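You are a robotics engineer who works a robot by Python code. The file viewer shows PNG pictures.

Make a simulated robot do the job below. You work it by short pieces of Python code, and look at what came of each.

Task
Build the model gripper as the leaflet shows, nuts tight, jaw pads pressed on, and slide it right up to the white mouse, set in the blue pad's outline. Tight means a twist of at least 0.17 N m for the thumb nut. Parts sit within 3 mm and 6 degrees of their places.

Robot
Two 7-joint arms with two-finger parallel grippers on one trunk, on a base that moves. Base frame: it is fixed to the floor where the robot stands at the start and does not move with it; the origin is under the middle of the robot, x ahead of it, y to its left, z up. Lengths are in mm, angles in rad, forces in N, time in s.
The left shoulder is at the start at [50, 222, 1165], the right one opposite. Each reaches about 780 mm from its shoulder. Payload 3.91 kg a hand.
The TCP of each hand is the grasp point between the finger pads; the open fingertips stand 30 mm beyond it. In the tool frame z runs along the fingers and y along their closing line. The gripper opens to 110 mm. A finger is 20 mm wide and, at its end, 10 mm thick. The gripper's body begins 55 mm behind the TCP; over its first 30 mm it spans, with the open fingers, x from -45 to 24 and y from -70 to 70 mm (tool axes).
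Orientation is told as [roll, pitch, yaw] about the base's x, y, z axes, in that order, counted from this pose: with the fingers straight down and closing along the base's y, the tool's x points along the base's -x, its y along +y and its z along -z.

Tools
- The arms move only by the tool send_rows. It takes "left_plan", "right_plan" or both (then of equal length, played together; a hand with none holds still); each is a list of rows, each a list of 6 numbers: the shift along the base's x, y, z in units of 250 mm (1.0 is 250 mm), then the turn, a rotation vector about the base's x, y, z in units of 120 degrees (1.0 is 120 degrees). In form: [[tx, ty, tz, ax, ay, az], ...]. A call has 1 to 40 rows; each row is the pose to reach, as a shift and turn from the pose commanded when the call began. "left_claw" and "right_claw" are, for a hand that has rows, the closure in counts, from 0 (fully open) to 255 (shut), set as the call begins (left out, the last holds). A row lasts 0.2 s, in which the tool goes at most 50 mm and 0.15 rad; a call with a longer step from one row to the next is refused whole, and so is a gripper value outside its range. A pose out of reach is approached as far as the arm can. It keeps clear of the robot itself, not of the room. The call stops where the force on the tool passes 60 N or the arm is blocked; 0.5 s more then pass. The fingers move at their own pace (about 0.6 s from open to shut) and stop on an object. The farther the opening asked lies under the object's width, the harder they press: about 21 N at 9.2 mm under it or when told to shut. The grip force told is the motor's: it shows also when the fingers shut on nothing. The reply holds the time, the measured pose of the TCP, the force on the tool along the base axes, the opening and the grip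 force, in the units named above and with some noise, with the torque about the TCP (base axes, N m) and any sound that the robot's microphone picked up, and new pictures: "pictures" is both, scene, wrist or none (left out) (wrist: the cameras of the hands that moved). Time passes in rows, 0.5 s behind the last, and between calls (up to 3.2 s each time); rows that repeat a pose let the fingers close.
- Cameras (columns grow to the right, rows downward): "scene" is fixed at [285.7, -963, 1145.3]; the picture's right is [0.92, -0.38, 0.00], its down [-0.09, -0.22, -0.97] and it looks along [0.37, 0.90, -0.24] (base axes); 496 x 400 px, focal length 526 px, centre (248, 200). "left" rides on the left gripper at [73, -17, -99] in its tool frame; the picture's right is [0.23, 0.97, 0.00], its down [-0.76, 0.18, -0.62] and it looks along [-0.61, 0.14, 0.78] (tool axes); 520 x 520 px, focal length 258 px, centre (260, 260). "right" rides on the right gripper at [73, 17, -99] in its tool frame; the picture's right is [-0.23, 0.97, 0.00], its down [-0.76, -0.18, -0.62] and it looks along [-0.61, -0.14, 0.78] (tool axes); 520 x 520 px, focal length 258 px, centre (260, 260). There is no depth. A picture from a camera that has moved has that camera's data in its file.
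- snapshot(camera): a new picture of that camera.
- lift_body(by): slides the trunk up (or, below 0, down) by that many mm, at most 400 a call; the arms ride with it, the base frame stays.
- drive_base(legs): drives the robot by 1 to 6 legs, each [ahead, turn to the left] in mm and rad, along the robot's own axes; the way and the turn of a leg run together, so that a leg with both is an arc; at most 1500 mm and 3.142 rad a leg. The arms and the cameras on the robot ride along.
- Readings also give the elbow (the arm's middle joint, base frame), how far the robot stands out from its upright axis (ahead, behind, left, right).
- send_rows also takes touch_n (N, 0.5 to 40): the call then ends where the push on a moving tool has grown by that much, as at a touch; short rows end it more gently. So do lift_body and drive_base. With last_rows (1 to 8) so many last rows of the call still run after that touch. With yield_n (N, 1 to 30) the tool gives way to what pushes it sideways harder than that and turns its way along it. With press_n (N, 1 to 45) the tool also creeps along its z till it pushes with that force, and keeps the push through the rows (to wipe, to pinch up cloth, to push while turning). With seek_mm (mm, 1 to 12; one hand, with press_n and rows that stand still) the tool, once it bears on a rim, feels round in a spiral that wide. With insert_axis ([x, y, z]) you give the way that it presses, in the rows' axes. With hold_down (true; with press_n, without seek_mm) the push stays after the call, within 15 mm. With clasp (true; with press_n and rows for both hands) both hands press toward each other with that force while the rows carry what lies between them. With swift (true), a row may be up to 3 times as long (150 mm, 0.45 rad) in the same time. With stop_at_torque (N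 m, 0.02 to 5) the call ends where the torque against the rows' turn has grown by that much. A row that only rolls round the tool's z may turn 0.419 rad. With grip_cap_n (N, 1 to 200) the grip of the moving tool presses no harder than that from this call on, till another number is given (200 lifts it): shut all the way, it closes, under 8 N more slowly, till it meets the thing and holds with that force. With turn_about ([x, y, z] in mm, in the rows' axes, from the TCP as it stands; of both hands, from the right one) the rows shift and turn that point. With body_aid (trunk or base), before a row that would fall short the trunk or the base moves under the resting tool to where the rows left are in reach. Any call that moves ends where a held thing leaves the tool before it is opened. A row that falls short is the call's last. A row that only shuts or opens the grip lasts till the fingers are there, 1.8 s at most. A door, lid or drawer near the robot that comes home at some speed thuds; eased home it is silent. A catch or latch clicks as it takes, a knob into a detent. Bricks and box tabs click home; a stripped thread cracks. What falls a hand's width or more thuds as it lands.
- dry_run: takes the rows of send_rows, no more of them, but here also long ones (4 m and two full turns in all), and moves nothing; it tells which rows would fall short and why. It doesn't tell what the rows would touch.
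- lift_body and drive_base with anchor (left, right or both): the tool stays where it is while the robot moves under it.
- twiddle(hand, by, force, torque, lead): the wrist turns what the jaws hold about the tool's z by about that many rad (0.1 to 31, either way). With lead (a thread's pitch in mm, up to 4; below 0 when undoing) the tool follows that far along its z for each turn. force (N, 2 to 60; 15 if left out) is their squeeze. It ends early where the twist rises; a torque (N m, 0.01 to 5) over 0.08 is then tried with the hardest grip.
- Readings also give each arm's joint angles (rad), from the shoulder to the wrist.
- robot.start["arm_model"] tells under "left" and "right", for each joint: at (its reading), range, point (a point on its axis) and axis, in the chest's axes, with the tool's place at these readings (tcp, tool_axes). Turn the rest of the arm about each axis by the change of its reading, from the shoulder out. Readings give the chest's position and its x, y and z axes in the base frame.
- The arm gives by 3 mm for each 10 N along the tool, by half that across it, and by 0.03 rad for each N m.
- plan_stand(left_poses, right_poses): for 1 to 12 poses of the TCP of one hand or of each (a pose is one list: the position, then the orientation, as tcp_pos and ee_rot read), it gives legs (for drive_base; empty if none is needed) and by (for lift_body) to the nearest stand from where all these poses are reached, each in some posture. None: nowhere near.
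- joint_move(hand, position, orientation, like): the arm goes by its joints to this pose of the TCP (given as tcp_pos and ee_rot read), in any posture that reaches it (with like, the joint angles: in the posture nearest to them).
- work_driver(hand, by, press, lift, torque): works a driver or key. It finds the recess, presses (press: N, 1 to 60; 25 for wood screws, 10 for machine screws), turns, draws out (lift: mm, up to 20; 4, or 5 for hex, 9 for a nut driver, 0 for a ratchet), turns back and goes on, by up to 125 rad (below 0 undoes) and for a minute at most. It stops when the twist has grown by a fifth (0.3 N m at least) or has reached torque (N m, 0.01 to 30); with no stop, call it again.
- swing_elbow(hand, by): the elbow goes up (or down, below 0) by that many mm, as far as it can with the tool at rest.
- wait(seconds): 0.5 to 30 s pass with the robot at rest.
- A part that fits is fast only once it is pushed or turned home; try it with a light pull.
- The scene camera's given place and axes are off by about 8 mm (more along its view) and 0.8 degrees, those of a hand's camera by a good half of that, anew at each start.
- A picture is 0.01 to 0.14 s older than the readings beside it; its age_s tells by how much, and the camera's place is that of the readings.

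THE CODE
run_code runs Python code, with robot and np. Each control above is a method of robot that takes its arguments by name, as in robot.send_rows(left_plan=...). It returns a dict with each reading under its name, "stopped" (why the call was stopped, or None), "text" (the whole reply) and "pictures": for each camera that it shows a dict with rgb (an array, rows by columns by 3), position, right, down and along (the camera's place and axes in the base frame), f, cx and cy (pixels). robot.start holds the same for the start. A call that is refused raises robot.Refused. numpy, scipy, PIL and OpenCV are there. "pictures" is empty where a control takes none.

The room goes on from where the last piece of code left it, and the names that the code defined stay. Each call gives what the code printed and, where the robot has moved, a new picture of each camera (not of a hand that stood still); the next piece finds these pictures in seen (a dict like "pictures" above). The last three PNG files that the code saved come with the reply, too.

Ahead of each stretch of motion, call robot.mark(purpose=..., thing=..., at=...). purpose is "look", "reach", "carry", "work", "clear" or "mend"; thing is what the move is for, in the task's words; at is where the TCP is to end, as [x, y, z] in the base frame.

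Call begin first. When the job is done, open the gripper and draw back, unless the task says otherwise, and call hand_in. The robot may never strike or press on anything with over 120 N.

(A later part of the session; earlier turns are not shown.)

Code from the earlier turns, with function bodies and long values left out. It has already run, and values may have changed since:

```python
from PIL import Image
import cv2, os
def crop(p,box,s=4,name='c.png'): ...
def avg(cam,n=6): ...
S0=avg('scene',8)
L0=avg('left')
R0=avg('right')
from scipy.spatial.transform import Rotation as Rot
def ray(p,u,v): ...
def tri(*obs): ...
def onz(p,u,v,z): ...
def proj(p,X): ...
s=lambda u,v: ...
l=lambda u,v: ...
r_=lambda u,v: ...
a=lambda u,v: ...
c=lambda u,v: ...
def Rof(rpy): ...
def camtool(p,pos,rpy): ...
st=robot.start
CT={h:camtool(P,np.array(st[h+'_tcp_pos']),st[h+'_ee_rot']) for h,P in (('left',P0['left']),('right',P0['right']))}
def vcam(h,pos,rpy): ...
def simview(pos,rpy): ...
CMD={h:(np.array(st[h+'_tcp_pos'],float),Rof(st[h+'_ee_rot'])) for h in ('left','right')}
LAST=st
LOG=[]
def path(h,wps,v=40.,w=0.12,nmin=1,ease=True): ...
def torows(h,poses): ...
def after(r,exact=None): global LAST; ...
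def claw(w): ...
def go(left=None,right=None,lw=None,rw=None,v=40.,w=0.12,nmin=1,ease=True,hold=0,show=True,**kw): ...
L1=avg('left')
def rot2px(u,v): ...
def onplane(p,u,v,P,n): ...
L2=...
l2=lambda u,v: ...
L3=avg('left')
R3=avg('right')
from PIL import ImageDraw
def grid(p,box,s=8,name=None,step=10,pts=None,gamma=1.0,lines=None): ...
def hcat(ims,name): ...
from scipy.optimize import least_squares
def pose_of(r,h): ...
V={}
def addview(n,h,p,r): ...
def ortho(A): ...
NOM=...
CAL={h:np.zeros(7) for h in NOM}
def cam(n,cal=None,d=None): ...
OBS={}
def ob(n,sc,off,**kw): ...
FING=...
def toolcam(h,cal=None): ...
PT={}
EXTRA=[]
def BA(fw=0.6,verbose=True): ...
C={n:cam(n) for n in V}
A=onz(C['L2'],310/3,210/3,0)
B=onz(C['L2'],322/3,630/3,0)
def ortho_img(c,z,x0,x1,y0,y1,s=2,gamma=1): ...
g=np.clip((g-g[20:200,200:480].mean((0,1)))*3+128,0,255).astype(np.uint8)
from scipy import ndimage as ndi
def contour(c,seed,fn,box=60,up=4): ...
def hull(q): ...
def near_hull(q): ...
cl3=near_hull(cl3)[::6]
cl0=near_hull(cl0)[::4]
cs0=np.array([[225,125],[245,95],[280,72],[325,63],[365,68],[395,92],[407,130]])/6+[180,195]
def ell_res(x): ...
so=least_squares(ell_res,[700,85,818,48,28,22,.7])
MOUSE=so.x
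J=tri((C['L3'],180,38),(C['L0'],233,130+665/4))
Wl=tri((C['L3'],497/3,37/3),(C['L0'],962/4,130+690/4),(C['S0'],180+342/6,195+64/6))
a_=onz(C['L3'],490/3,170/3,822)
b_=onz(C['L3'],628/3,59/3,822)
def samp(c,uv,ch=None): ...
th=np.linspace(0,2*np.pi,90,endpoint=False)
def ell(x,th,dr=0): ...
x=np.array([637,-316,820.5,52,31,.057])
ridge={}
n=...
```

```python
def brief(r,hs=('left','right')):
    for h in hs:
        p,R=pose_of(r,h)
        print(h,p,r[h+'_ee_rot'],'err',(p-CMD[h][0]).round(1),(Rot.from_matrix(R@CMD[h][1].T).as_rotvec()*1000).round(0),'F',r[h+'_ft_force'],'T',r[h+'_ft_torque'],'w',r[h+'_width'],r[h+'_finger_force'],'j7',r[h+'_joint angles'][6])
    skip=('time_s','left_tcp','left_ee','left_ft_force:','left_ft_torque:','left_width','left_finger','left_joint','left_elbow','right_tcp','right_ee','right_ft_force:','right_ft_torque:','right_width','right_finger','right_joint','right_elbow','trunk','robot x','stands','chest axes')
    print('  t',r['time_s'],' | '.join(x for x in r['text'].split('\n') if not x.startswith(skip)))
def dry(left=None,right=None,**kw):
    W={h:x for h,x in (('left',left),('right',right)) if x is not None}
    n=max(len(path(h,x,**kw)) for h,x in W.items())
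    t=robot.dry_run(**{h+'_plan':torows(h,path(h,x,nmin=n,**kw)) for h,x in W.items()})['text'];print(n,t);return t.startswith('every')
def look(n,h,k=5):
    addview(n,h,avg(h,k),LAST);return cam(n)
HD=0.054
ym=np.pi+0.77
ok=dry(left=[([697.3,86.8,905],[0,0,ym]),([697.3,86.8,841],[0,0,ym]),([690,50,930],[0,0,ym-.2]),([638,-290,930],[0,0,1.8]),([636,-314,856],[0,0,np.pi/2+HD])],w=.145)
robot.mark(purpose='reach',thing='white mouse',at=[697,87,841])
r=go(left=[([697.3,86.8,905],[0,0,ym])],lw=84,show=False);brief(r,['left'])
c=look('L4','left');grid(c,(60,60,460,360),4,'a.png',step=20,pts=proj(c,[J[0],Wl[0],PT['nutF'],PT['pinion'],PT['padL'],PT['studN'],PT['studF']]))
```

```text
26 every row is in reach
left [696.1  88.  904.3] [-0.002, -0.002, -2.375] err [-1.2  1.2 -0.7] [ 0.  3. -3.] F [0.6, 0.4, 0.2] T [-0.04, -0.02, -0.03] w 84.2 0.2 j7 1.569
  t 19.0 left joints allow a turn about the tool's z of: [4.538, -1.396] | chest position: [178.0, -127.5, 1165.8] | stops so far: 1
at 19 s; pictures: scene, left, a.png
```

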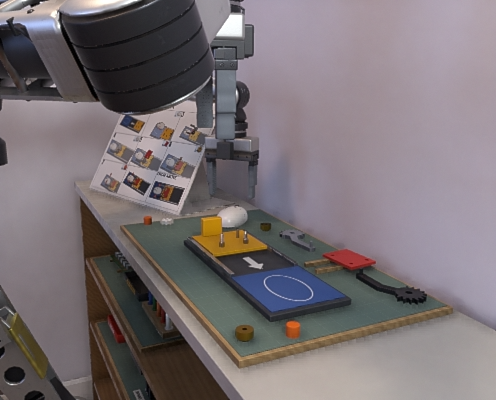

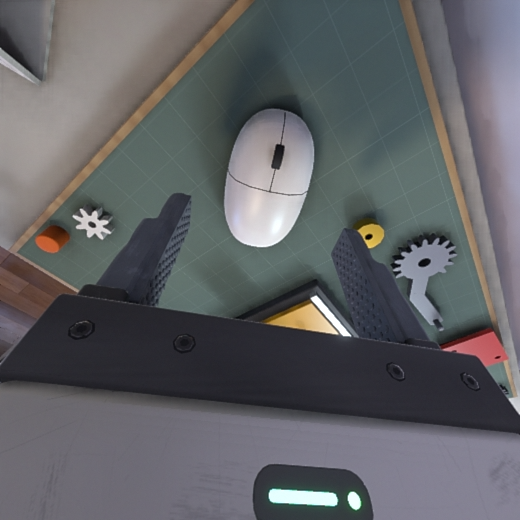

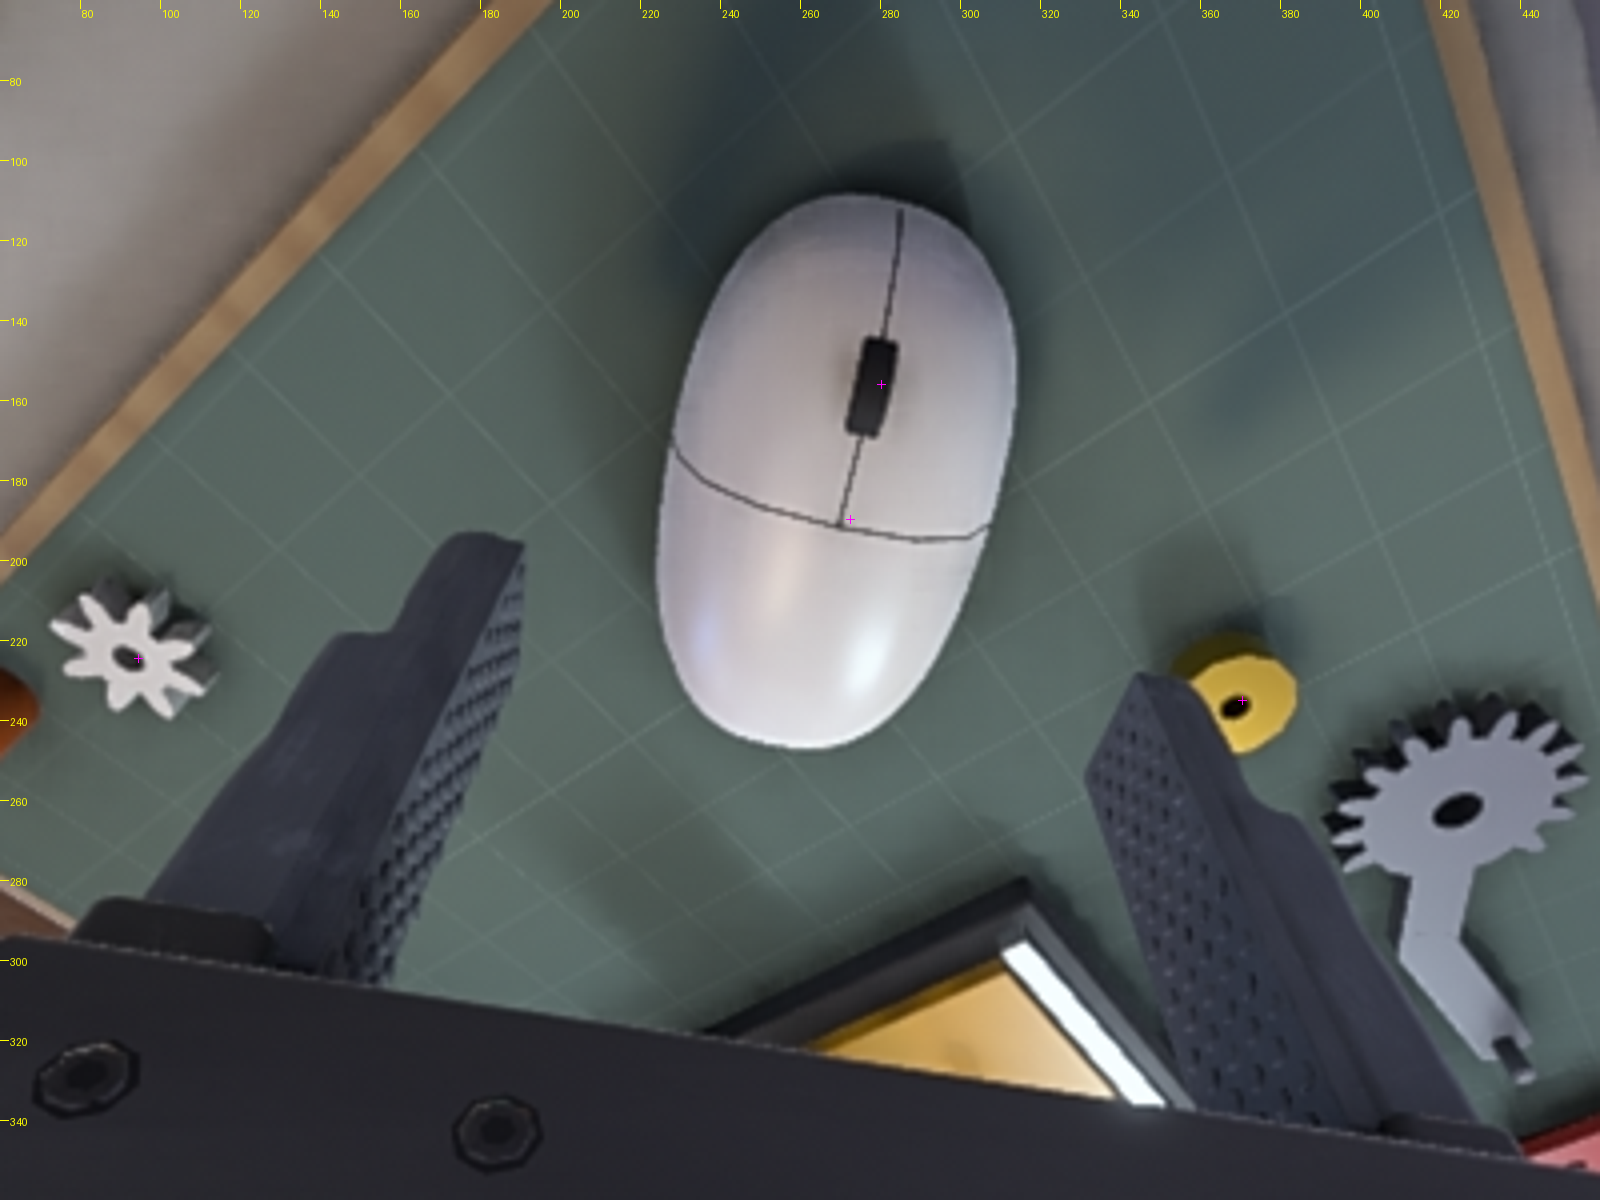

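```python
ob('L4',4,(60,60),pinion=(128,659),nutF=(1235,707),ghub=(1457,810),gpin=(1525,1077),mJ=(841,526),mW=(871,387))
OBS[('L3','mJ')]=(180,38.6);OBS[('L0','mJ')]=(233.6,296.3);OBS[('L3','mW')]=(165.2,12.5);OBS[('L0','mW')]=(240.6,302.5);OBS[('S0','mW')]=(237,205.6)
for k in [k for k in OBS if k[1] in('bRF','bRN','atip')]: del OBS[k]
FING+= [('left',(10,-42.1,30),(60+524/4,60+541/4)),('left',(10,42.1,30),(60+1139/4,60+672/4)),('left',(-10,42.1,30),(60+1084/4,60+778/4))]
def fk(r,h):
    m=st['arm_model'][h];q=np.array(r[h+'_joint angles'])-m['at'];R=np.eye(3);t=np.zeros(3)
    for a,p,d in zip(m['axis'],m['point'],q):
        Q=Rot.from_rotvec(np.array(a)/np.linalg.norm(a)*d).as_matrix();p=np.array(p);t=t+R@(p-Q@p);R=R@Q
    Cx=np.array(r['chest axes'])
    if abs(np.arctan2(Cx[1,0],Cx[0,0])-r['robot x, y, heading'][2])>abs(np.arctan2(Cx[0,1],Cx[0,0])-r['robot x, y, heading'][2]): Cx=Cx.T
    return np.array(r['chest position'])+Cx@(R@np.array(m['tcp'])+t),Cx@R@np.array(m['tool_axes']).T
def pose_from_cam(p,h):
    B=ortho(np.stack([p['right'],p['down'],p['along']],1));R=B@NOM[h][1].T;return p['position']-R@NOM[h][0],R
RD={'L0':st,'R0':st,'L1':LOG[0],'L2':LOG[1],'L3':LOG[2],'R3':LOG[2],'L4':LOG[3]}
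for n,r in RD.items():
    h=V[n]['h'];p,R=pose_of(r,h)
    for nm,(p2,R2) in (('cam',pose_from_cam(V[n]['raw'],h)),('fk',fk(r,h))): print(n,nm,(p2-p).round(1),(Rot.from_matrix(ortho(R2)@R.T).as_rotvec()*1000).round(1),end='   ')
    print()
for src in ('cam','tcp'):
    for n,r in RD.items(): V[n]['pose']=pose_of(r,V[n]['h']) if src=='tcp' else pose_from_cam(V[n]['raw'],V[n]['h'])
    BA();print(src,{n:V[n]['d'].round(1) for n in RD})
c=cam('L4');hcat([grid(c,(0,190,130,270),8,pts=proj(c,[PT['padL'],PT['mNL']])),grid(c,(440,315,520,400),7,pts=proj(c,[PT['cP'],PT['cG'],PT['cB']]))],'a.png')
```

```text
L0 cam [-0.7 -0.3 -0. ] [0. 0. 0.]   L0 fk [-0.4 -0.1  0.2] [-0.2 -0.6 -0.8]   
R0 cam [ 1.1 -0.2  0.7] [-0.  0.  0.]   R0 fk [ 0.4 -0.4  0.8] [ 1.3 -1.2  2.8]   
L1 cam [-0.9  1.9 -1.9] [-1.8 -0.3 -0.3]   L1 fk [ 0.1 -1.1 -1.1] [-1.7  0.1 -1.4]   
L2 cam [-0.2  0.8 -0.1] [-1.2  1.6  2.4]   L2 fk [0.4 0.7 1.1] [-1.6  3.2  1.1]   
L3 cam [1.2 0.7 0.3] [ 1.4 -0.2  3.9]   L3 fk [-0.1  0.2 -0.2] [ 0.9 -0.5  0.3]   
R3 cam [-0.1 -0.1 -1.1] [ 1.3  0.4 -3.1]   R3 fk [ 0.6  0.9 -0.6] [ 0.4  0.8 -1.2]   
L4 cam [0.6 0.1 1. ] [-0.3  1.4  3.3]   L4 fk [ 0.6 -1.4  1.2] [-1.3 -1.   1. ]   
rms 0.2607070811339278 big [(('L3', 'studN'), array([0.5, 1. ])), (('R0', 'studN'), array([ 0.9, -0.5]))]
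fing [-0.3 -0.5  0.   0.9  0.3 -0.3 -0.7  0.8 -0.  -0.5  0.4  1.3 -0.2 -0.6 -0.5  0.3  0.7  0.2 -0.6 -0.6 -0.7  0.6]
left [ 0.2  -2.02  4.64 10.39 -1.22  4.18 -0.11] [0.37 0.31 0.36 1.26 1.74 1.49 0.29]
right [ 0.42 -4.28 -1.44 -7.95  5.18 -3.87 -0.11] [0.45 0.4  0.51 1.94 2.36 1.73 0.3 ]
scene [  2.08 -19.41   0.42  -3.5   -1.68  -2.14  -0.01] [1.9  2.57 2.96 2.12 3.6  1.79 0.5 ]
cam {'L0': array([-0.1,  0.1,  0. ,  0.3, -0.1,  0.4]), 'R0': array([-0.1, -0.1,  0. , -0.6,  0.8, -0.3]), 'L1': array([-0. , -0.1,  0. , -1. , -0.2, -0.3]), 'L2': array([ 0.2, -0.1,  0. , -1. , -1.8, -0.2]), 'L3': array([-0.2, -0.1,  0.1,  0.3,  2.8, -0.9]), 'R3': array([ 0.1,  0.1,  0. ,  1.2, -0.8,  0.1]), 'L4': array([ 0.2,  0.2, -0.3,  0.6, -0.8,  0.5])}
rms 0.25942734499745873 big [(('R0', 'studN'), array([ 1. , -0.4]))]
fing [-0.2 -0.6  0.1  0.8  0.2 -0.3 -0.8  0.8 -0.1 -0.2  0.4  1.6 -0.2 -0.8 -0.5  0.2  0.7  0.  -0.7 -0.6 -0.8  0.7]
left [-0.07 -1.99  4.42 11.04  0.79  3.44 -0.19] [0.36 0.31 0.37 1.29 1.59 1.54 0.31]
right [ 0.4  -3.98 -1.29 -7.5   4.9  -1.36 -0.12] [0.45 0.4  0.51 1.94 2.38 1.72 0.3 ]
scene [  1.01 -19.    -0.58  -3.11  -3.01  -3.02   0.01] [1.89 2.56 2.94 2.14 3.48 1.78 0.5 ]
tcp {'L0': array([-0.1, -0. ,  0. , -0.3,  0.2, -1.5]), 'R0': array([ 0. , -0. ,  0.1, -0.2, -1.1,  0.1]), 'L1': array([-0.1,  0. , -0.1,  0.2,  0.7, -0.3]), 'L2': array([ 0. , -0. , -0. , -0.2, -0.2, -0.2]), 'L3': array([-0.1,  0. ,  0.1,  1.2,  1.1,  1. ]), 'R3': array([-0. ,  0.2, -0.1,  1.2,  1.2, -0.5]), 'L4': array([ 0.4, -0.1, -0. , -0.5, -1.2,  1.8])}
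at 19 s; pictures: a.png
```

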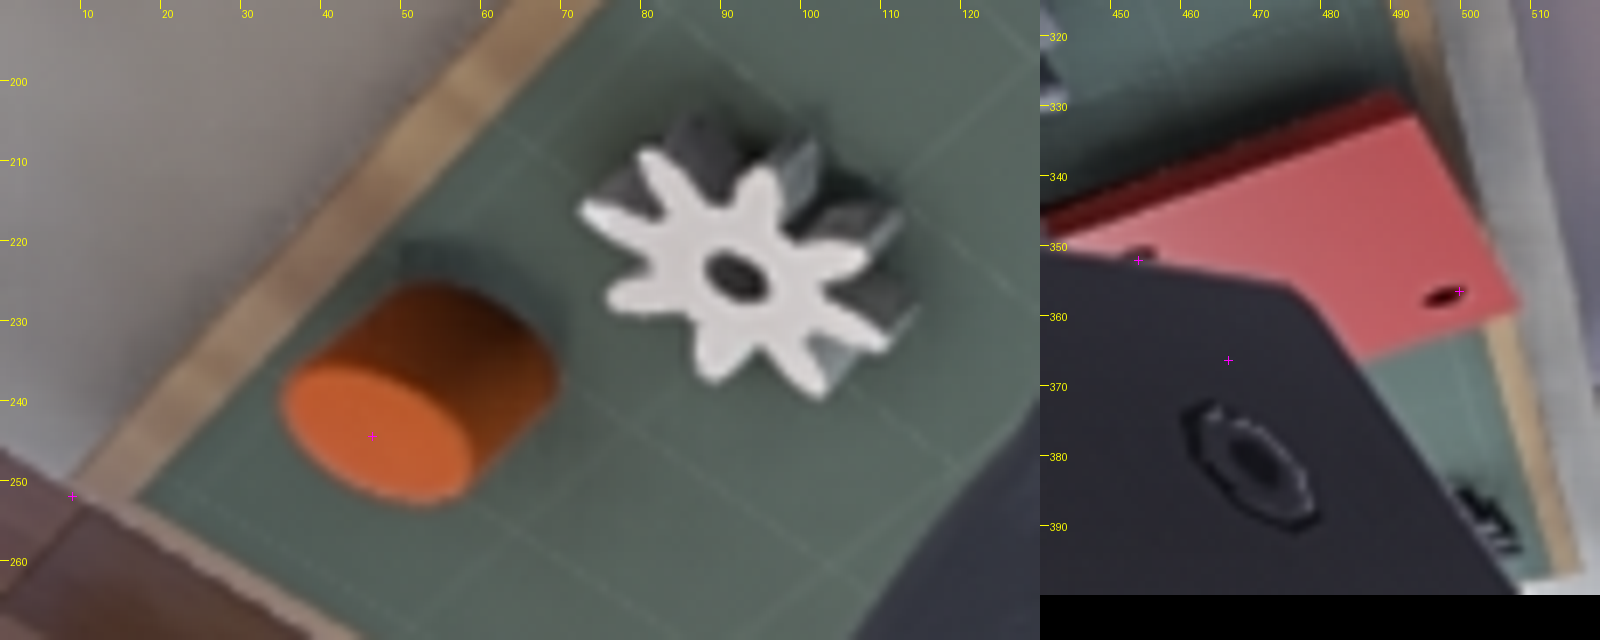

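```python
OBS[('L4','padL')]=(47,244.3);OBS[('L4','cP')]=(497.6,357.2)
BA(verbose=False)
for k in ('mJ','mW','padL','padR','nutF','nutR','pinion','ghub','bhub','cG','cB','cP','studN','studF','pin','ahf','mNL','gpin'): print(k,PT[k].round(1))
C={n:cam(n) for n in V}
cl4=near_hull(contour(C['L4'],(262,210),lambda i:ndi.binary_closing((i[...,0]>75)&(i[...,0]>i[...,1]-8),iterations=5),115))[::6]
def ell_res2(x,sets):
    out=[];M=np.diag(1/x[3:6])@Rot.from_euler('z',-x[6]).as_matrix()
    for c,q in sets:
        for u,v in q:
            o,d=ray(c,u,v);o=M@(o-x[:3]);d=M@d;d/=np.linalg.norm(d);out.append((np.linalg.norm(o-(o@d)*d)-1)*35)
    return np.array(out)
so=least_squares(ell_res2,MOUSE,args=([(C['L4'],cl4),(C['L3'],cl3),(C['L0'],cl0),(C['S0'],cs0)],));print(so.x)
u=np.array([np.cos(.77),np.sin(.77)]);mc=(PT['mJ'][:2]-9.5*u+PT['mW'][:2]-29.5*u+2*so.x[:2])/4;print(mc)
if np.linalg.norm(mc-[697,87])<3:
    CMD['left']=(pose_of(LAST,'left')[0],CMD['left'][1])
    r=go(left=[([*mc,841],[0,0,ym])],v=25,show=False);brief(r,['left'])
    r=go(left=[CMD['left']],lw=0,grip_cap_n=12,show=False);brief(r,['left'])
    c=look('L5','left');grid(c,(60,0,460,360),3,'a.png',step=20,pts=proj(c,[PT['mJ'],PT['mW']]))
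```

```text
mJ [703.1  93.7 844.6]
mW [717.6 108.4 841.7]
padL [519.4 147.2 825. ]
padR [ 584.5 -425.6  824. ]
nutF [745.2   9.1 822.8]
nutR [ 522.4 -412.1  822.2]
pinion [560.4 137.6 817.3]
ghub [778.4 -50.1 816.4]
bhub [ 805.  -386.1  815.2]
cG [ 777.2 -211.9  820.6]
cB [ 785.5 -258.4  819.9]
cP [ 821.3 -253.5  820.5]
studN [ 599.6 -114.4  853.4]
studF [ 648.6 -111.4  851.6]
pin [646.6 -74.9 846.6]
ahf [ 644.9 -201.4  821.7]
mNL [460.8 161.  808.7]
gpin [ 771.2 -143.3  827.8]
[697.13   87.943 821.275  51.984  30.153  25.484   0.78 ]
[696.73   87.688]
left [698.1  85.4 841.7] [0.0, -0.001, -2.377] err [ 1.4 -2.3  0.7] [-1.  1. -5.] F [-1.2, 0.1, 2.2] T [-0.06, -0.07, -0.01] w 83.9 0.0 j7 1.55
  t 20.3 left joints allow a turn about the tool's z of: [4.538, -1.396] | chest position: [176.5, -127.4, 1164.4] | stops so far: 1
left [697.7  85.5 841.7] [0.0, -0.001, -2.374] err [ 1.  -2.2  0.7] [-1.  1. -2.] F [-0.6, 0.1, 2.4] T [0.03, 0.04, 0.0] w 57.4 7.1 j7 1.557
  t 21.6 left_mean force: [0.05, -0.38, 2.61] | right_mean force: [0.03, -0.14, 0.07] | left joints allow a turn about the tool's z of: [4.538, -1.396] | chest position: [176.7, -127.3, 1164.3] | stops so far: 1
at 22 s; pictures: scene, left, a.png
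```

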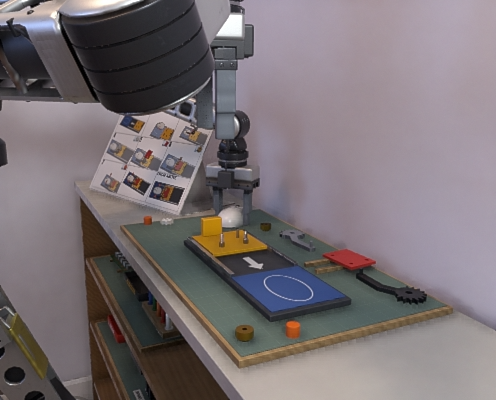

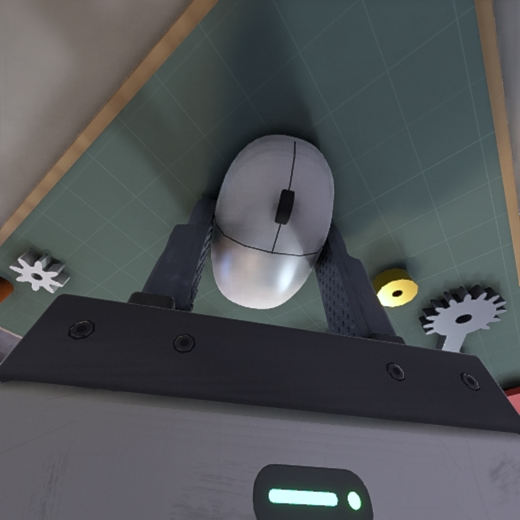

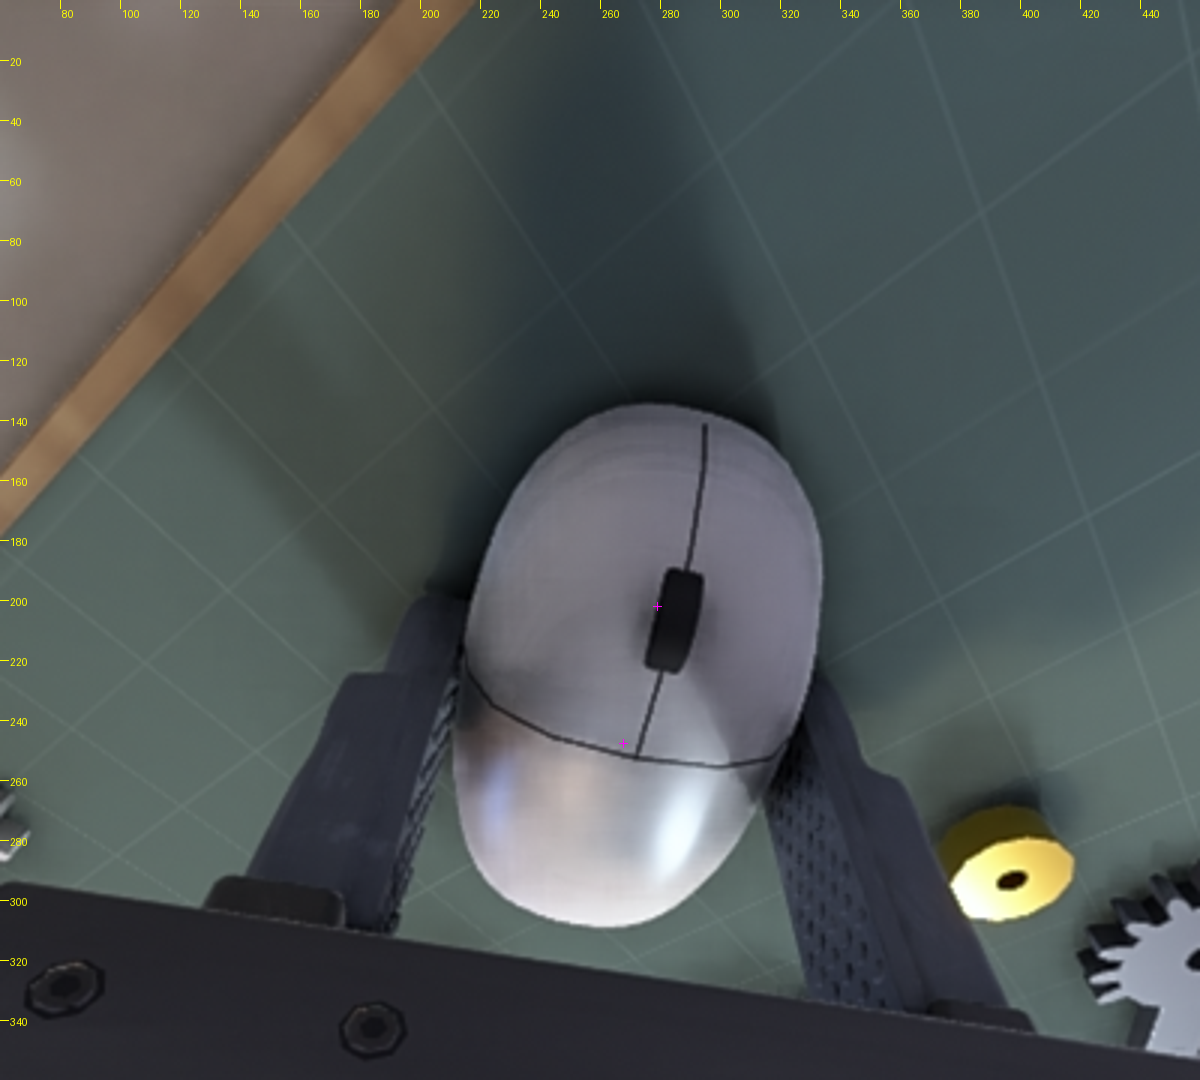

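```python
def blob(c,uv,rad=5,dark=True,ch=None,it=3):
    """centroid of a dark (or bright) spot at half contrast"""
    uv=np.array(uv,float)
    for _ in range(it):
        g=np.arange(-rad,rad+.01,.25);U,W=np.meshgrid(g,g);q=np.stack([U,W],-1)+uv;I=samp(c,q,ch)
        if not dark:I=-I
        rr=np.hypot(U,W);bg=np.median(I[(rr>rad-1)&(rr<=rad)]);lo=np.percentile(I[rr<rad*.6],3)
        m=(I<(bg+lo)/2)&(rr<=rad);lab,n=ndi.label(m);k=np.bincount(lab[(rr<rad*.6)&m]).argmax();m=ndi.binary_fill_holes(lab==k)
        uv=q[m].mean(0)
    return uv
c=cam('L5')
for k,uv,rad in (('nutF',(397,293),8),('pinion',(37,275),8),('ghub',(463,319),13)):
    OBS[('L5',k)]=tuple(blob(c,uv,rad));print(k,OBS[('L5',k)],proj(c,PT[k]))
BA()
for k in ('mJ','padL','nutF','pinion','ghub','studN','ahf','mNL'): print(k,PT[k].round(1))
c=cam('L5');p,R=V['L5']['pose']
mJt=R.T@(onz(c,60+637/3,757/3,PT['mJ'][2])-p);mWt=R.T@(onz(c,60+675/3,620/3,PT['mW'][2])-p);print('in tool',mJt,mWt)
CMD['left']=(CMD['left'][0]+[1.2,-1.4,.5],CMD['left'][1])
yp=np.pi/2+HD
wp=[([695,75,900],[0,0,ym-.08]),([680,0,930],[0,0,ym-.5]),([645,-230,925],[0,0,yp+.35]),([636.3,-314,872],[0,0,yp])]
print(LAST['right_tcp_pos'],LAST['right_elbow']);dry(left=wp,w=.145)
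```

```text
nutF (np.float64(397.45966558311665), np.float64(293.55100071890337)) [398.3   290.704]
pinion (np.float64(37.083181431922235), np.float64(276.8390090220399)) [ 35.563 274.954]
ghub (np.float64(463.8120038672732), np.float64(318.95165529040844)) [465.042 316.258]
rms 0.2643459448592312 big [(('R0', 'studN'), array([ 1.1, -0.4]))]
fing [-0.  -0.3  0.3  1.   0.  -0.3 -0.9  0.7 -0.1 -0.2  0.4  1.6 -0.3 -0.8 -0.5  0.2  0.9  0.3 -0.8 -0.6 -0.9  0.6]
left [ 0.35 -2.    4.37 10.68 -1.06  4.37 -0.21] [0.36 0.31 0.37 1.24 1.6  1.51 0.31]
right [ 0.29 -3.99 -1.38 -7.82  5.81 -0.87 -0.13] [0.46 0.39 0.51 1.89 2.42 1.68 0.3 ]
scene [  1.04 -15.62  -1.83  -2.9   -4.29  -3.41  -0.  ] [1.9  2.35 2.77 2.07 3.14 1.75 0.5 ]
mJ [702.9  93.4 845.1]
padL [519.3 147.  825.5]
nutF [744.6   9.  823.8]
pinion [560.3 137.2 817.8]
ghub [777.5 -50.3 817.5]
studN [ 599.2 -114.4  854. ]
ahf [ 644.5 -201.4  822.4]
mNL [460.8 160.9 809.1]
in tool [ 8.762  0.072 -3.418] [29.914 -0.105 -0.58 ]
[495.0, -377.1, 1103.9] [367.2, -600.1, 1166.2]
18 every row is in reach
at 22 s; pictures: scene
```

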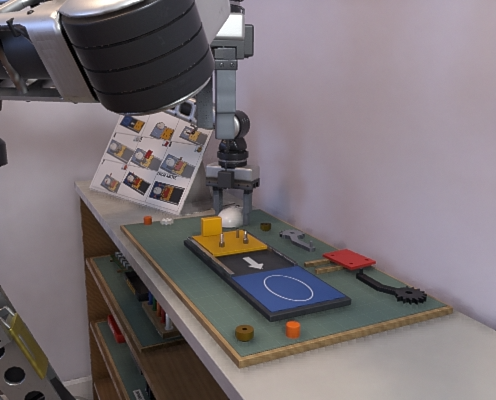

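```python
robot.mark(purpose='carry',thing='white mouse',at=[636,-314,854])
r=go(left=wp,w=.145,hold=1,show=False);brief(r,['left'])
c=look('L6','left');c2=look('R6','right');S6=avg('scene')
xo=np.array([636,-314,822.5,51.2,30.6,HD])
hcat([grid(c,(100,40,420,340),3,step=20,lines=[proj(c,ell(xo,th))]),grid(c2,(220,100,420,300),3,step=20,lines=[proj(c2,ell(xo,th))])],'a.png')
```

```text
left [ 636.5 -314.1  870.2] [-0.004, 0.001, 1.621] err [ 0.2 -0.1 -1.8] [-1. -4. -4.] F [0.0, -0.7, -0.9] T [0.01, 0.0, 0.02] w 56.8 11.8 j7 -0.323
  t 25.7 left joints allow a turn about the tool's z of: [2.618, -3.316] | chest position: [176.9, -127.1, 1164.9] | stops so far: 1
at 26 s; pictures: scene, left, a.png
```

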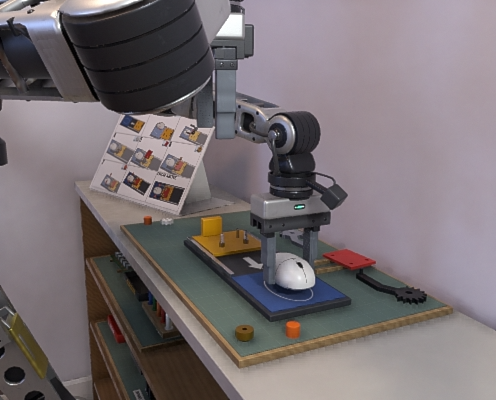

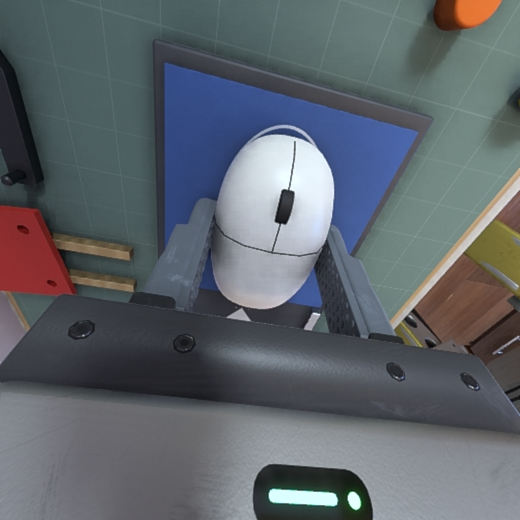

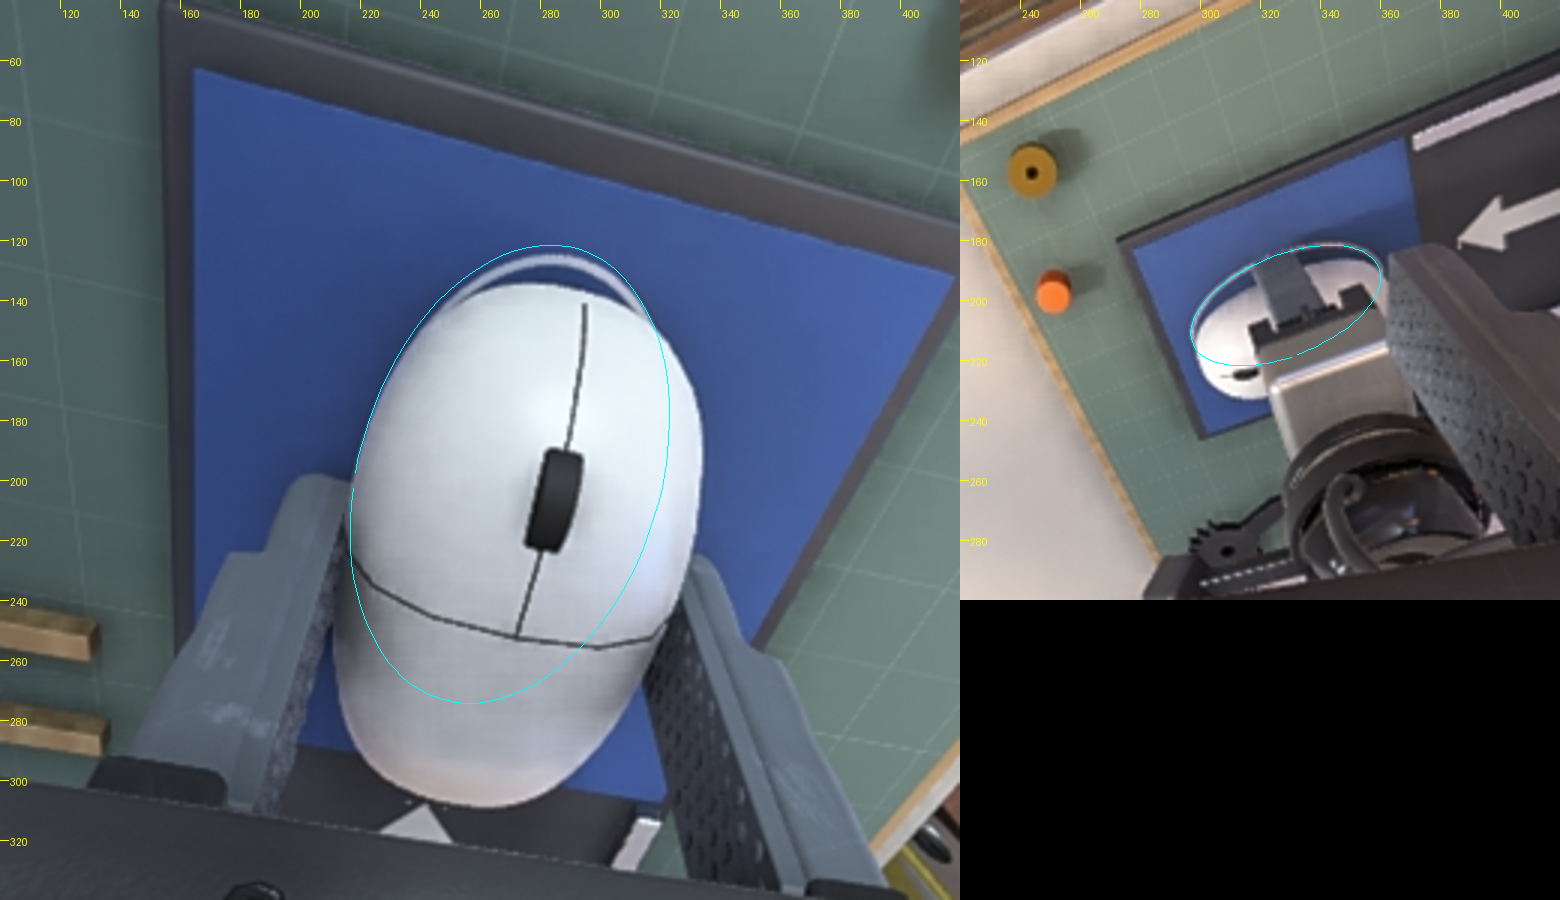

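```python
c=cam('L6')
OBS[('L6','blF')]=(100+194/3,40+67.5/3);OBS[('L6','blN')]=(100+956/3,40+275/3)
OBS[('L6','cB')]=tuple(blob(c,(23,230),10,ch=[1,0,0]));OBS[('L6','cG')]=tuple(blob(c,(52,283),8,ch=[1,0,0]))
for k in ('blF','blN','cB','cG'): print(k,OBS[('L6',k)],proj(c,PT[k]),PT[k],onz(c,*OBS[('L6',k)],PT[k][2]))
EXTRA[:]=[lambda P,cal,C:np.array([P[k][2]-P['ahf'][2] for k in ('ahn','atf','atn','blN','blF')])/.3,
          lambda P,cal,C:np.array([P['cB'][2]-P['cG'][2],P['cP'][2]-P['cG'][2],P['bhub'][2]-P['ghub'][2],P['nutF'][2]-P['nutR'][2],P['padL'][2]-P['padR'][2],P['studN'][2]-P['studF'][2]])/.3]
BA()
print({n:V[n]['d'].round(1) for n in V})
for k in ('blN','blF','nutF','ghub','cB','ahf','mNL'): print(k,PT[k].round(1))
c=cam('L6');z=PT['blN'][2];a_=onz(c,*OBS[('L6','blN')],z);b_=onz(c,*OBS[('L6','blF')],z);print(a_,b_,np.arctan2(*(b_-a_)[1::-1]),np.linalg.norm(a_-b_))
xo=np.array([636,-312,z,51.2,30.6,HD]);t2=np.linspace(-np.pi/2-.4,-np.pi/2+.4,9)
dr=np.linspace(-3,3,61)[None,:];uv=proj(c,ell(xo,t2[:,None],dr));I=samp(c,uv,[1,0,0]);w=np.clip(I-(I.min(1,keepdims=True)+I.max(1,keepdims=True))/2,0,None);print('ridge offsets',(w*dr).sum(1)/w.sum(1))
print('tcp',V['L6']['pose'][0]+V['L6']['d'][:3],'mid',(a_+b_)/2)
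grid(c,(0,30,170,310),5,'a.png',gamma=.6)
```

```text
blF (164.66666666666669, 62.5) [170.145  59.851] [ 698.408 -373.893  822.2  ] [ 700.687 -372.293  822.2  ]
blN (418.6666666666667, 131.66666666666669) [418.692 131.54 ] [ 575.307 -378.673  821.191] [ 575.282 -378.62   821.191]
cB (np.float64(22.116186581469417), np.float64(227.86863322683615)) [ 26.792 228.906] [ 784.571 -258.285  820.962] [ 787.343 -258.31   820.962]
cG (np.float64(51.64880010201788), np.float64(282.99431740287906)) [ 54.38  281.803] [ 776.539 -211.491  821.441] [ 778.862 -209.495  821.441]
rms 0.2985265823489834 big [(('R3', 'blF'), array([ 1. , -0.5])), (('R0', 'studN'), array([ 1. , -0.6]))]
fing [ 0.1 -0.4  0.3  0.9 -0.2 -0.2 -1.1  0.8 -0.1 -0.3  0.4  1.4 -0.2 -0.7 -0.5  0.3  0.9  0.3 -0.9 -0.5 -1.   0.7]
left [ 0.35 -2.27  4.34  9.6  -1.03  2.71 -0.31] [0.34 0.3  0.37 1.19 1.43 1.24 0.33]
right [ 0.65 -3.91 -1.19 -6.66  3.05 -1.94 -0.1 ] [0.41 0.38 0.49 1.76 1.91 1.53 0.3 ]
scene [  2.03 -15.83   0.28  -5.09  -5.5   -2.18  -0.  ] [1.75 1.62 1.97 1.38 2.29 1.41 0.5 ]
{'L0': array([-0.1, -0.2, -0.1, -1.9,  0.5, -2.1]), 'R0': array([ 0. , -0. ,  0.1, -0.6, -0.8, -0. ]), 'L1': array([-0.1, -0.1, -0.1, -0.3,  0.9, -0.6]), 'L2': array([ 0. , -0.1,  0. , -0.7, -0.5, -0.4]), 'L3': array([-0.1,  0.1,  0.1,  0.8,  1. ,  0.6]), 'R3': array([ 0. ,  0.2, -0.1,  1.6,  0.8, -0.3]), 'S0': array([0., 0., 0., 0., 0., 0.]), 'L4': array([ 0.1, -0.4,  0.1, -3.2, -0.8,  1.3]), 'L5': array([ 0.5,  0.7, -0. ,  0.6,  0.1,  0.4]), 'L6': array([-0.2,  0. , -0.1, -0.1,  0.6,  0.7]), 'R6': array([0., 0., 0., 0., 0., 0.])}
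blN [ 576.  -378.9  822.4]
blF [ 700.5 -372.3  822.6]
nutF [744.9   9.  824. ]
ghub [778.  -50.2 817.8]
cB [ 785.5 -259.4  822.4]
ahf [ 645.1 -201.5  822.6]
mNL [460.8 160.7 808.9]
[ 575.922 -378.887  822.444] [ 700.518 -372.234  822.444] 0.0533465316528613 124.77335500868956
ridge offsets [-1.491 -1.479  0.3    0.12   0.017 -0.204 -0.427 -0.51  -1.121]
tcp [ 636.331 -314.086  870.076] mid [ 638.22  -375.561  822.444]
at 26 s; pictures: a.png
```

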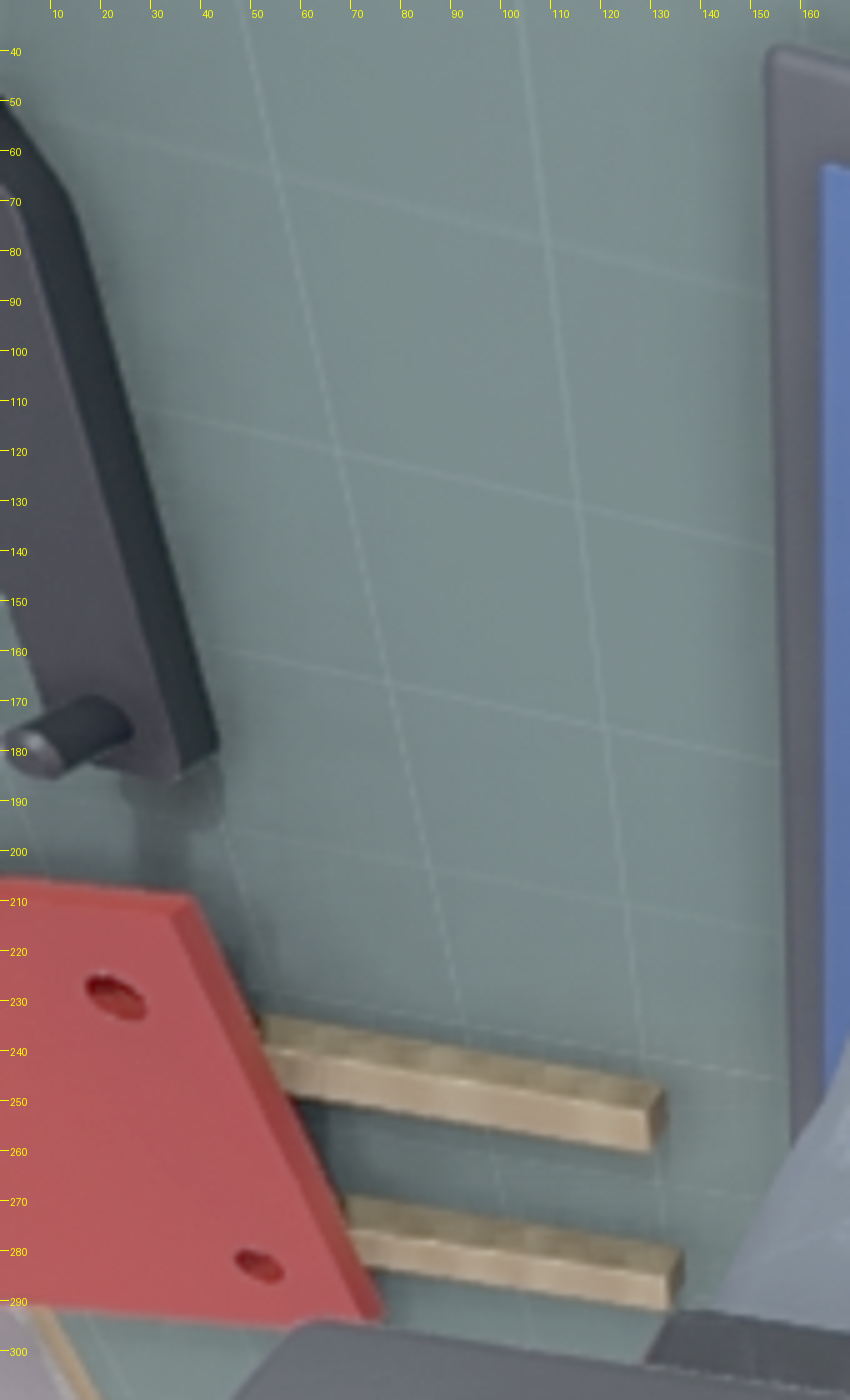

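```python
OBS[('L6','cB')]=(23.1,229.5);OBS[('L6','cG')]=(51.9,283.1)
def rel(h,d,rv=(0,0,0)): return (CMD[h][0]+np.array(d,float),Rot.from_rotvec(rv).as_matrix()@CMD[h][1])
r=go(left=[rel('left',[-1.5,1.8,-6],[0,0,.003]),rel('left',[-1.5,1.8,-19],[0,0,.003])],v=3,touch_n=2.0,show=False);brief(r,['left'])
c=look('L7','left');c2=look('R7','right');S7=avg('scene')
hcat([grid(c,(180,90,380,330),4,step=20),grid(c2,(280,160,380,250),7,step=20)],'a.png');grid(S7,(240,240,350,320),8,'b.png')
```

```text
left [ 635.4 -313.   855.2] [-0.001, 0.0, 1.623] err [0. 0. 0.] [0. 0. 0.] F [-0.5, 0.3, 0.9] T [-0.01, 0.02, 0.05] w 56.8 12.0 j7 -0.323
  t 27.8 left joints allow a turn about the tool's z of: [2.618, -3.316] | chest position: [176.9, -127.3, 1164.8] | stops so far: 1 | stopped in row 8 (left hand): the force on the tool changed by as much as was asked; the commanded pose now lies on the row's line, as far along as the tool got
at 28 s; pictures: scene, left, a.png, b.png
```

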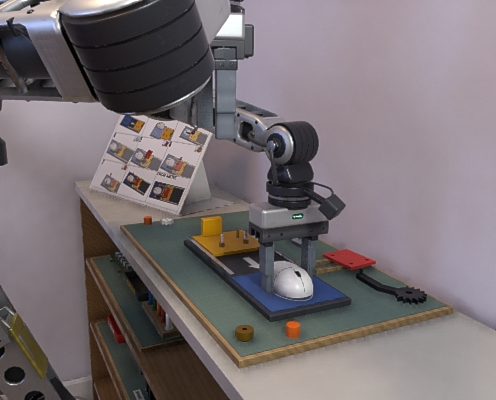

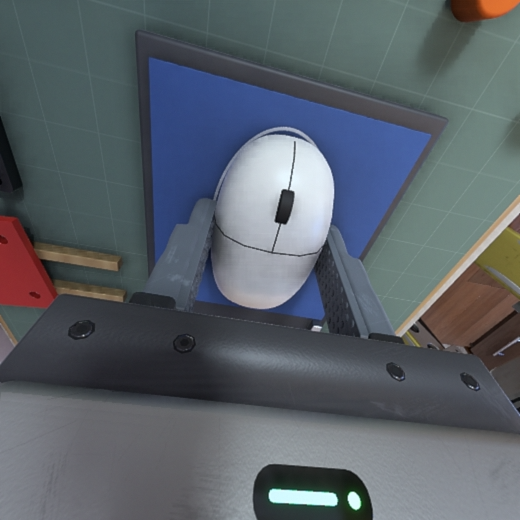

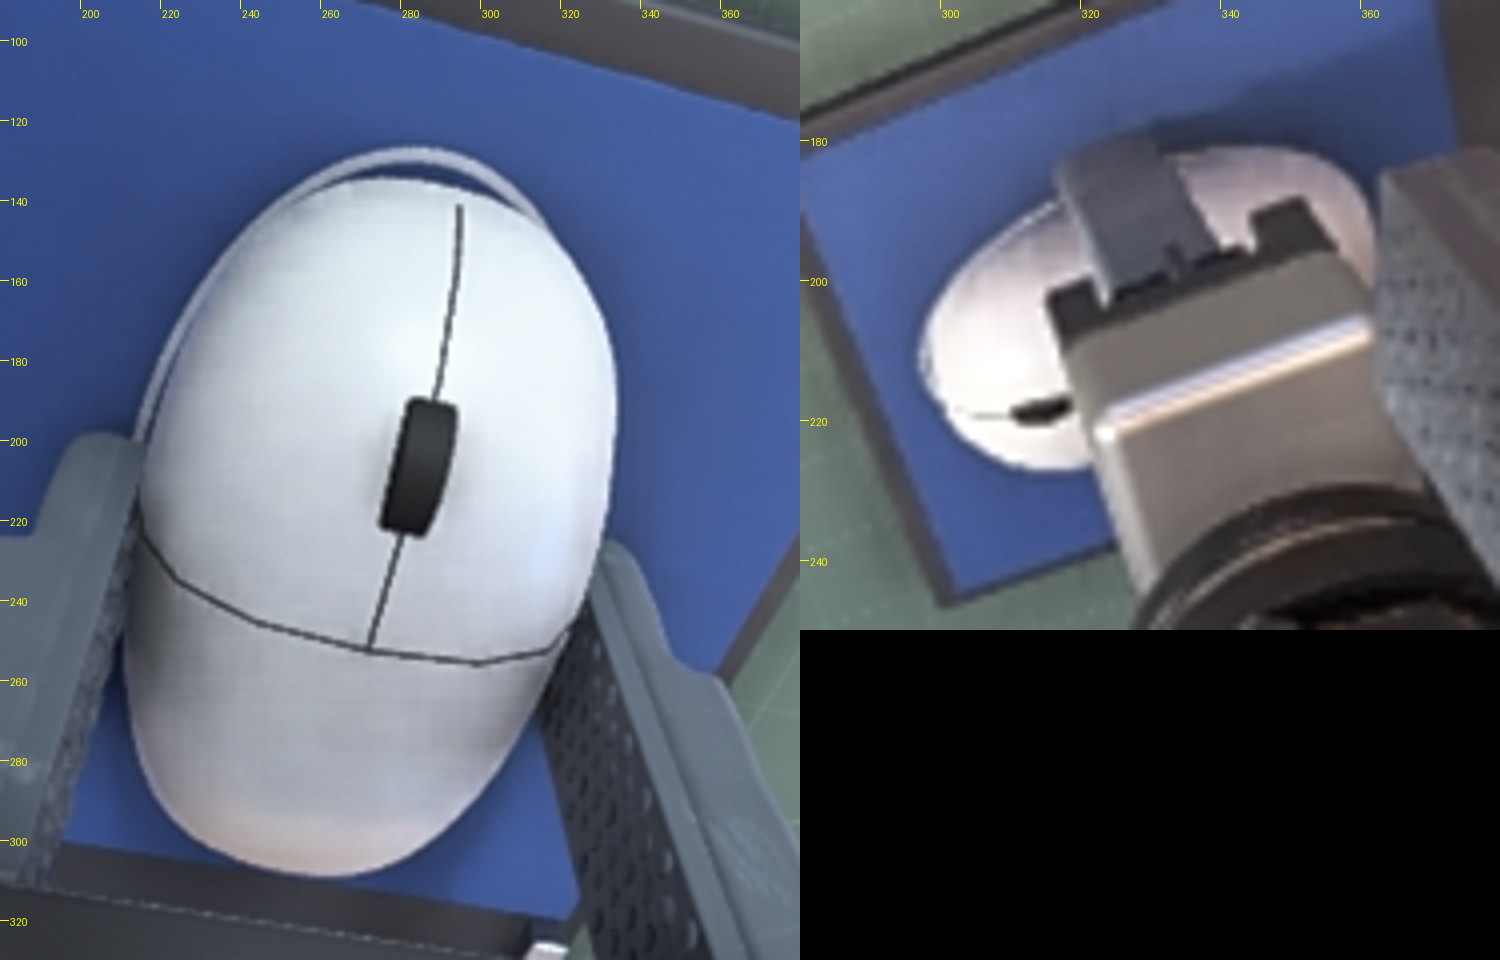

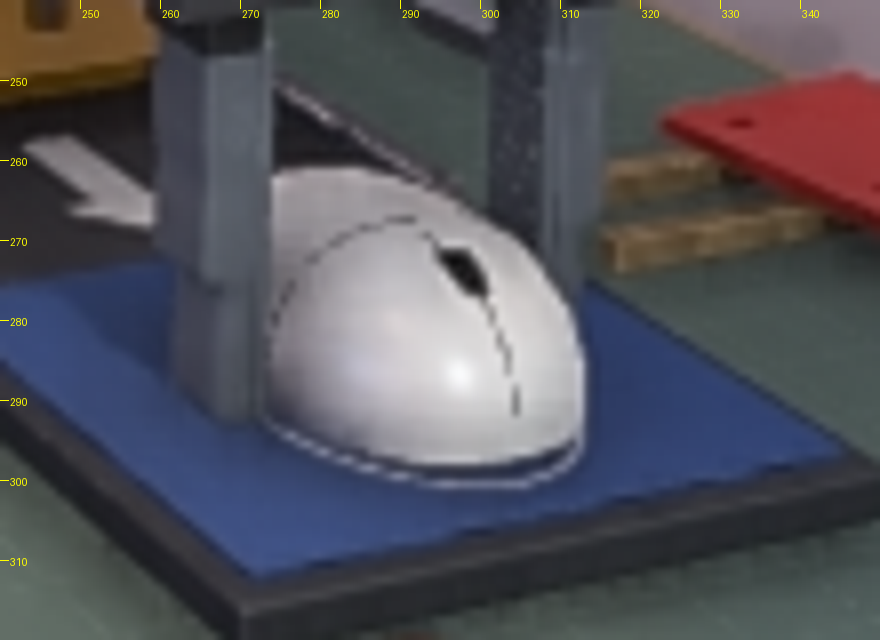

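```python
BA(verbose=False);C={n:cam(n) for n in V}
hcat([ortho_img(C[n],818,505,590,110,170,8) for n in ('L2','L4','L5')],'a.png')
hcat([ortho_img(C['L4'],818,740,815,-160,-15,6),ortho_img(C['L5'],818,740,815,-100,-15,6)],'b.png')
hcat([ortho_img(C['L3'],818,740,815,-160,-15,6),ortho_img(C['R3'],818,755,840,-420,-280,6,gamma=.7)],'c.png')
def polar(c,ctr,rs,n=720,ch=None):
    a=np.arange(n)*2*np.pi/n
    X=np.array(ctr)+np.stack([np.outer(rs,np.cos(a)),np.outer(rs,np.sin(a)),np.zeros((len(rs),n))],-1)
    return a,samp(c,proj(c,X),ch)
for n in ('L2','L3','L4','L5'):
    a,I=polar(C[n],onz(C[n],*OBS[(n,'pinion')],818),np.array([10,11,12,13.]));z=(I.mean(0)*np.exp(8j*a)).sum();print(n,np.degrees(np.angle(z)/8))
```

```text
L2 -21.225721799503354
L3 -21.00813795276068
L4 -21.18263149978982
L5 -21.475757128787215
at 28 s; pictures: a.png, b.png, c.png
```

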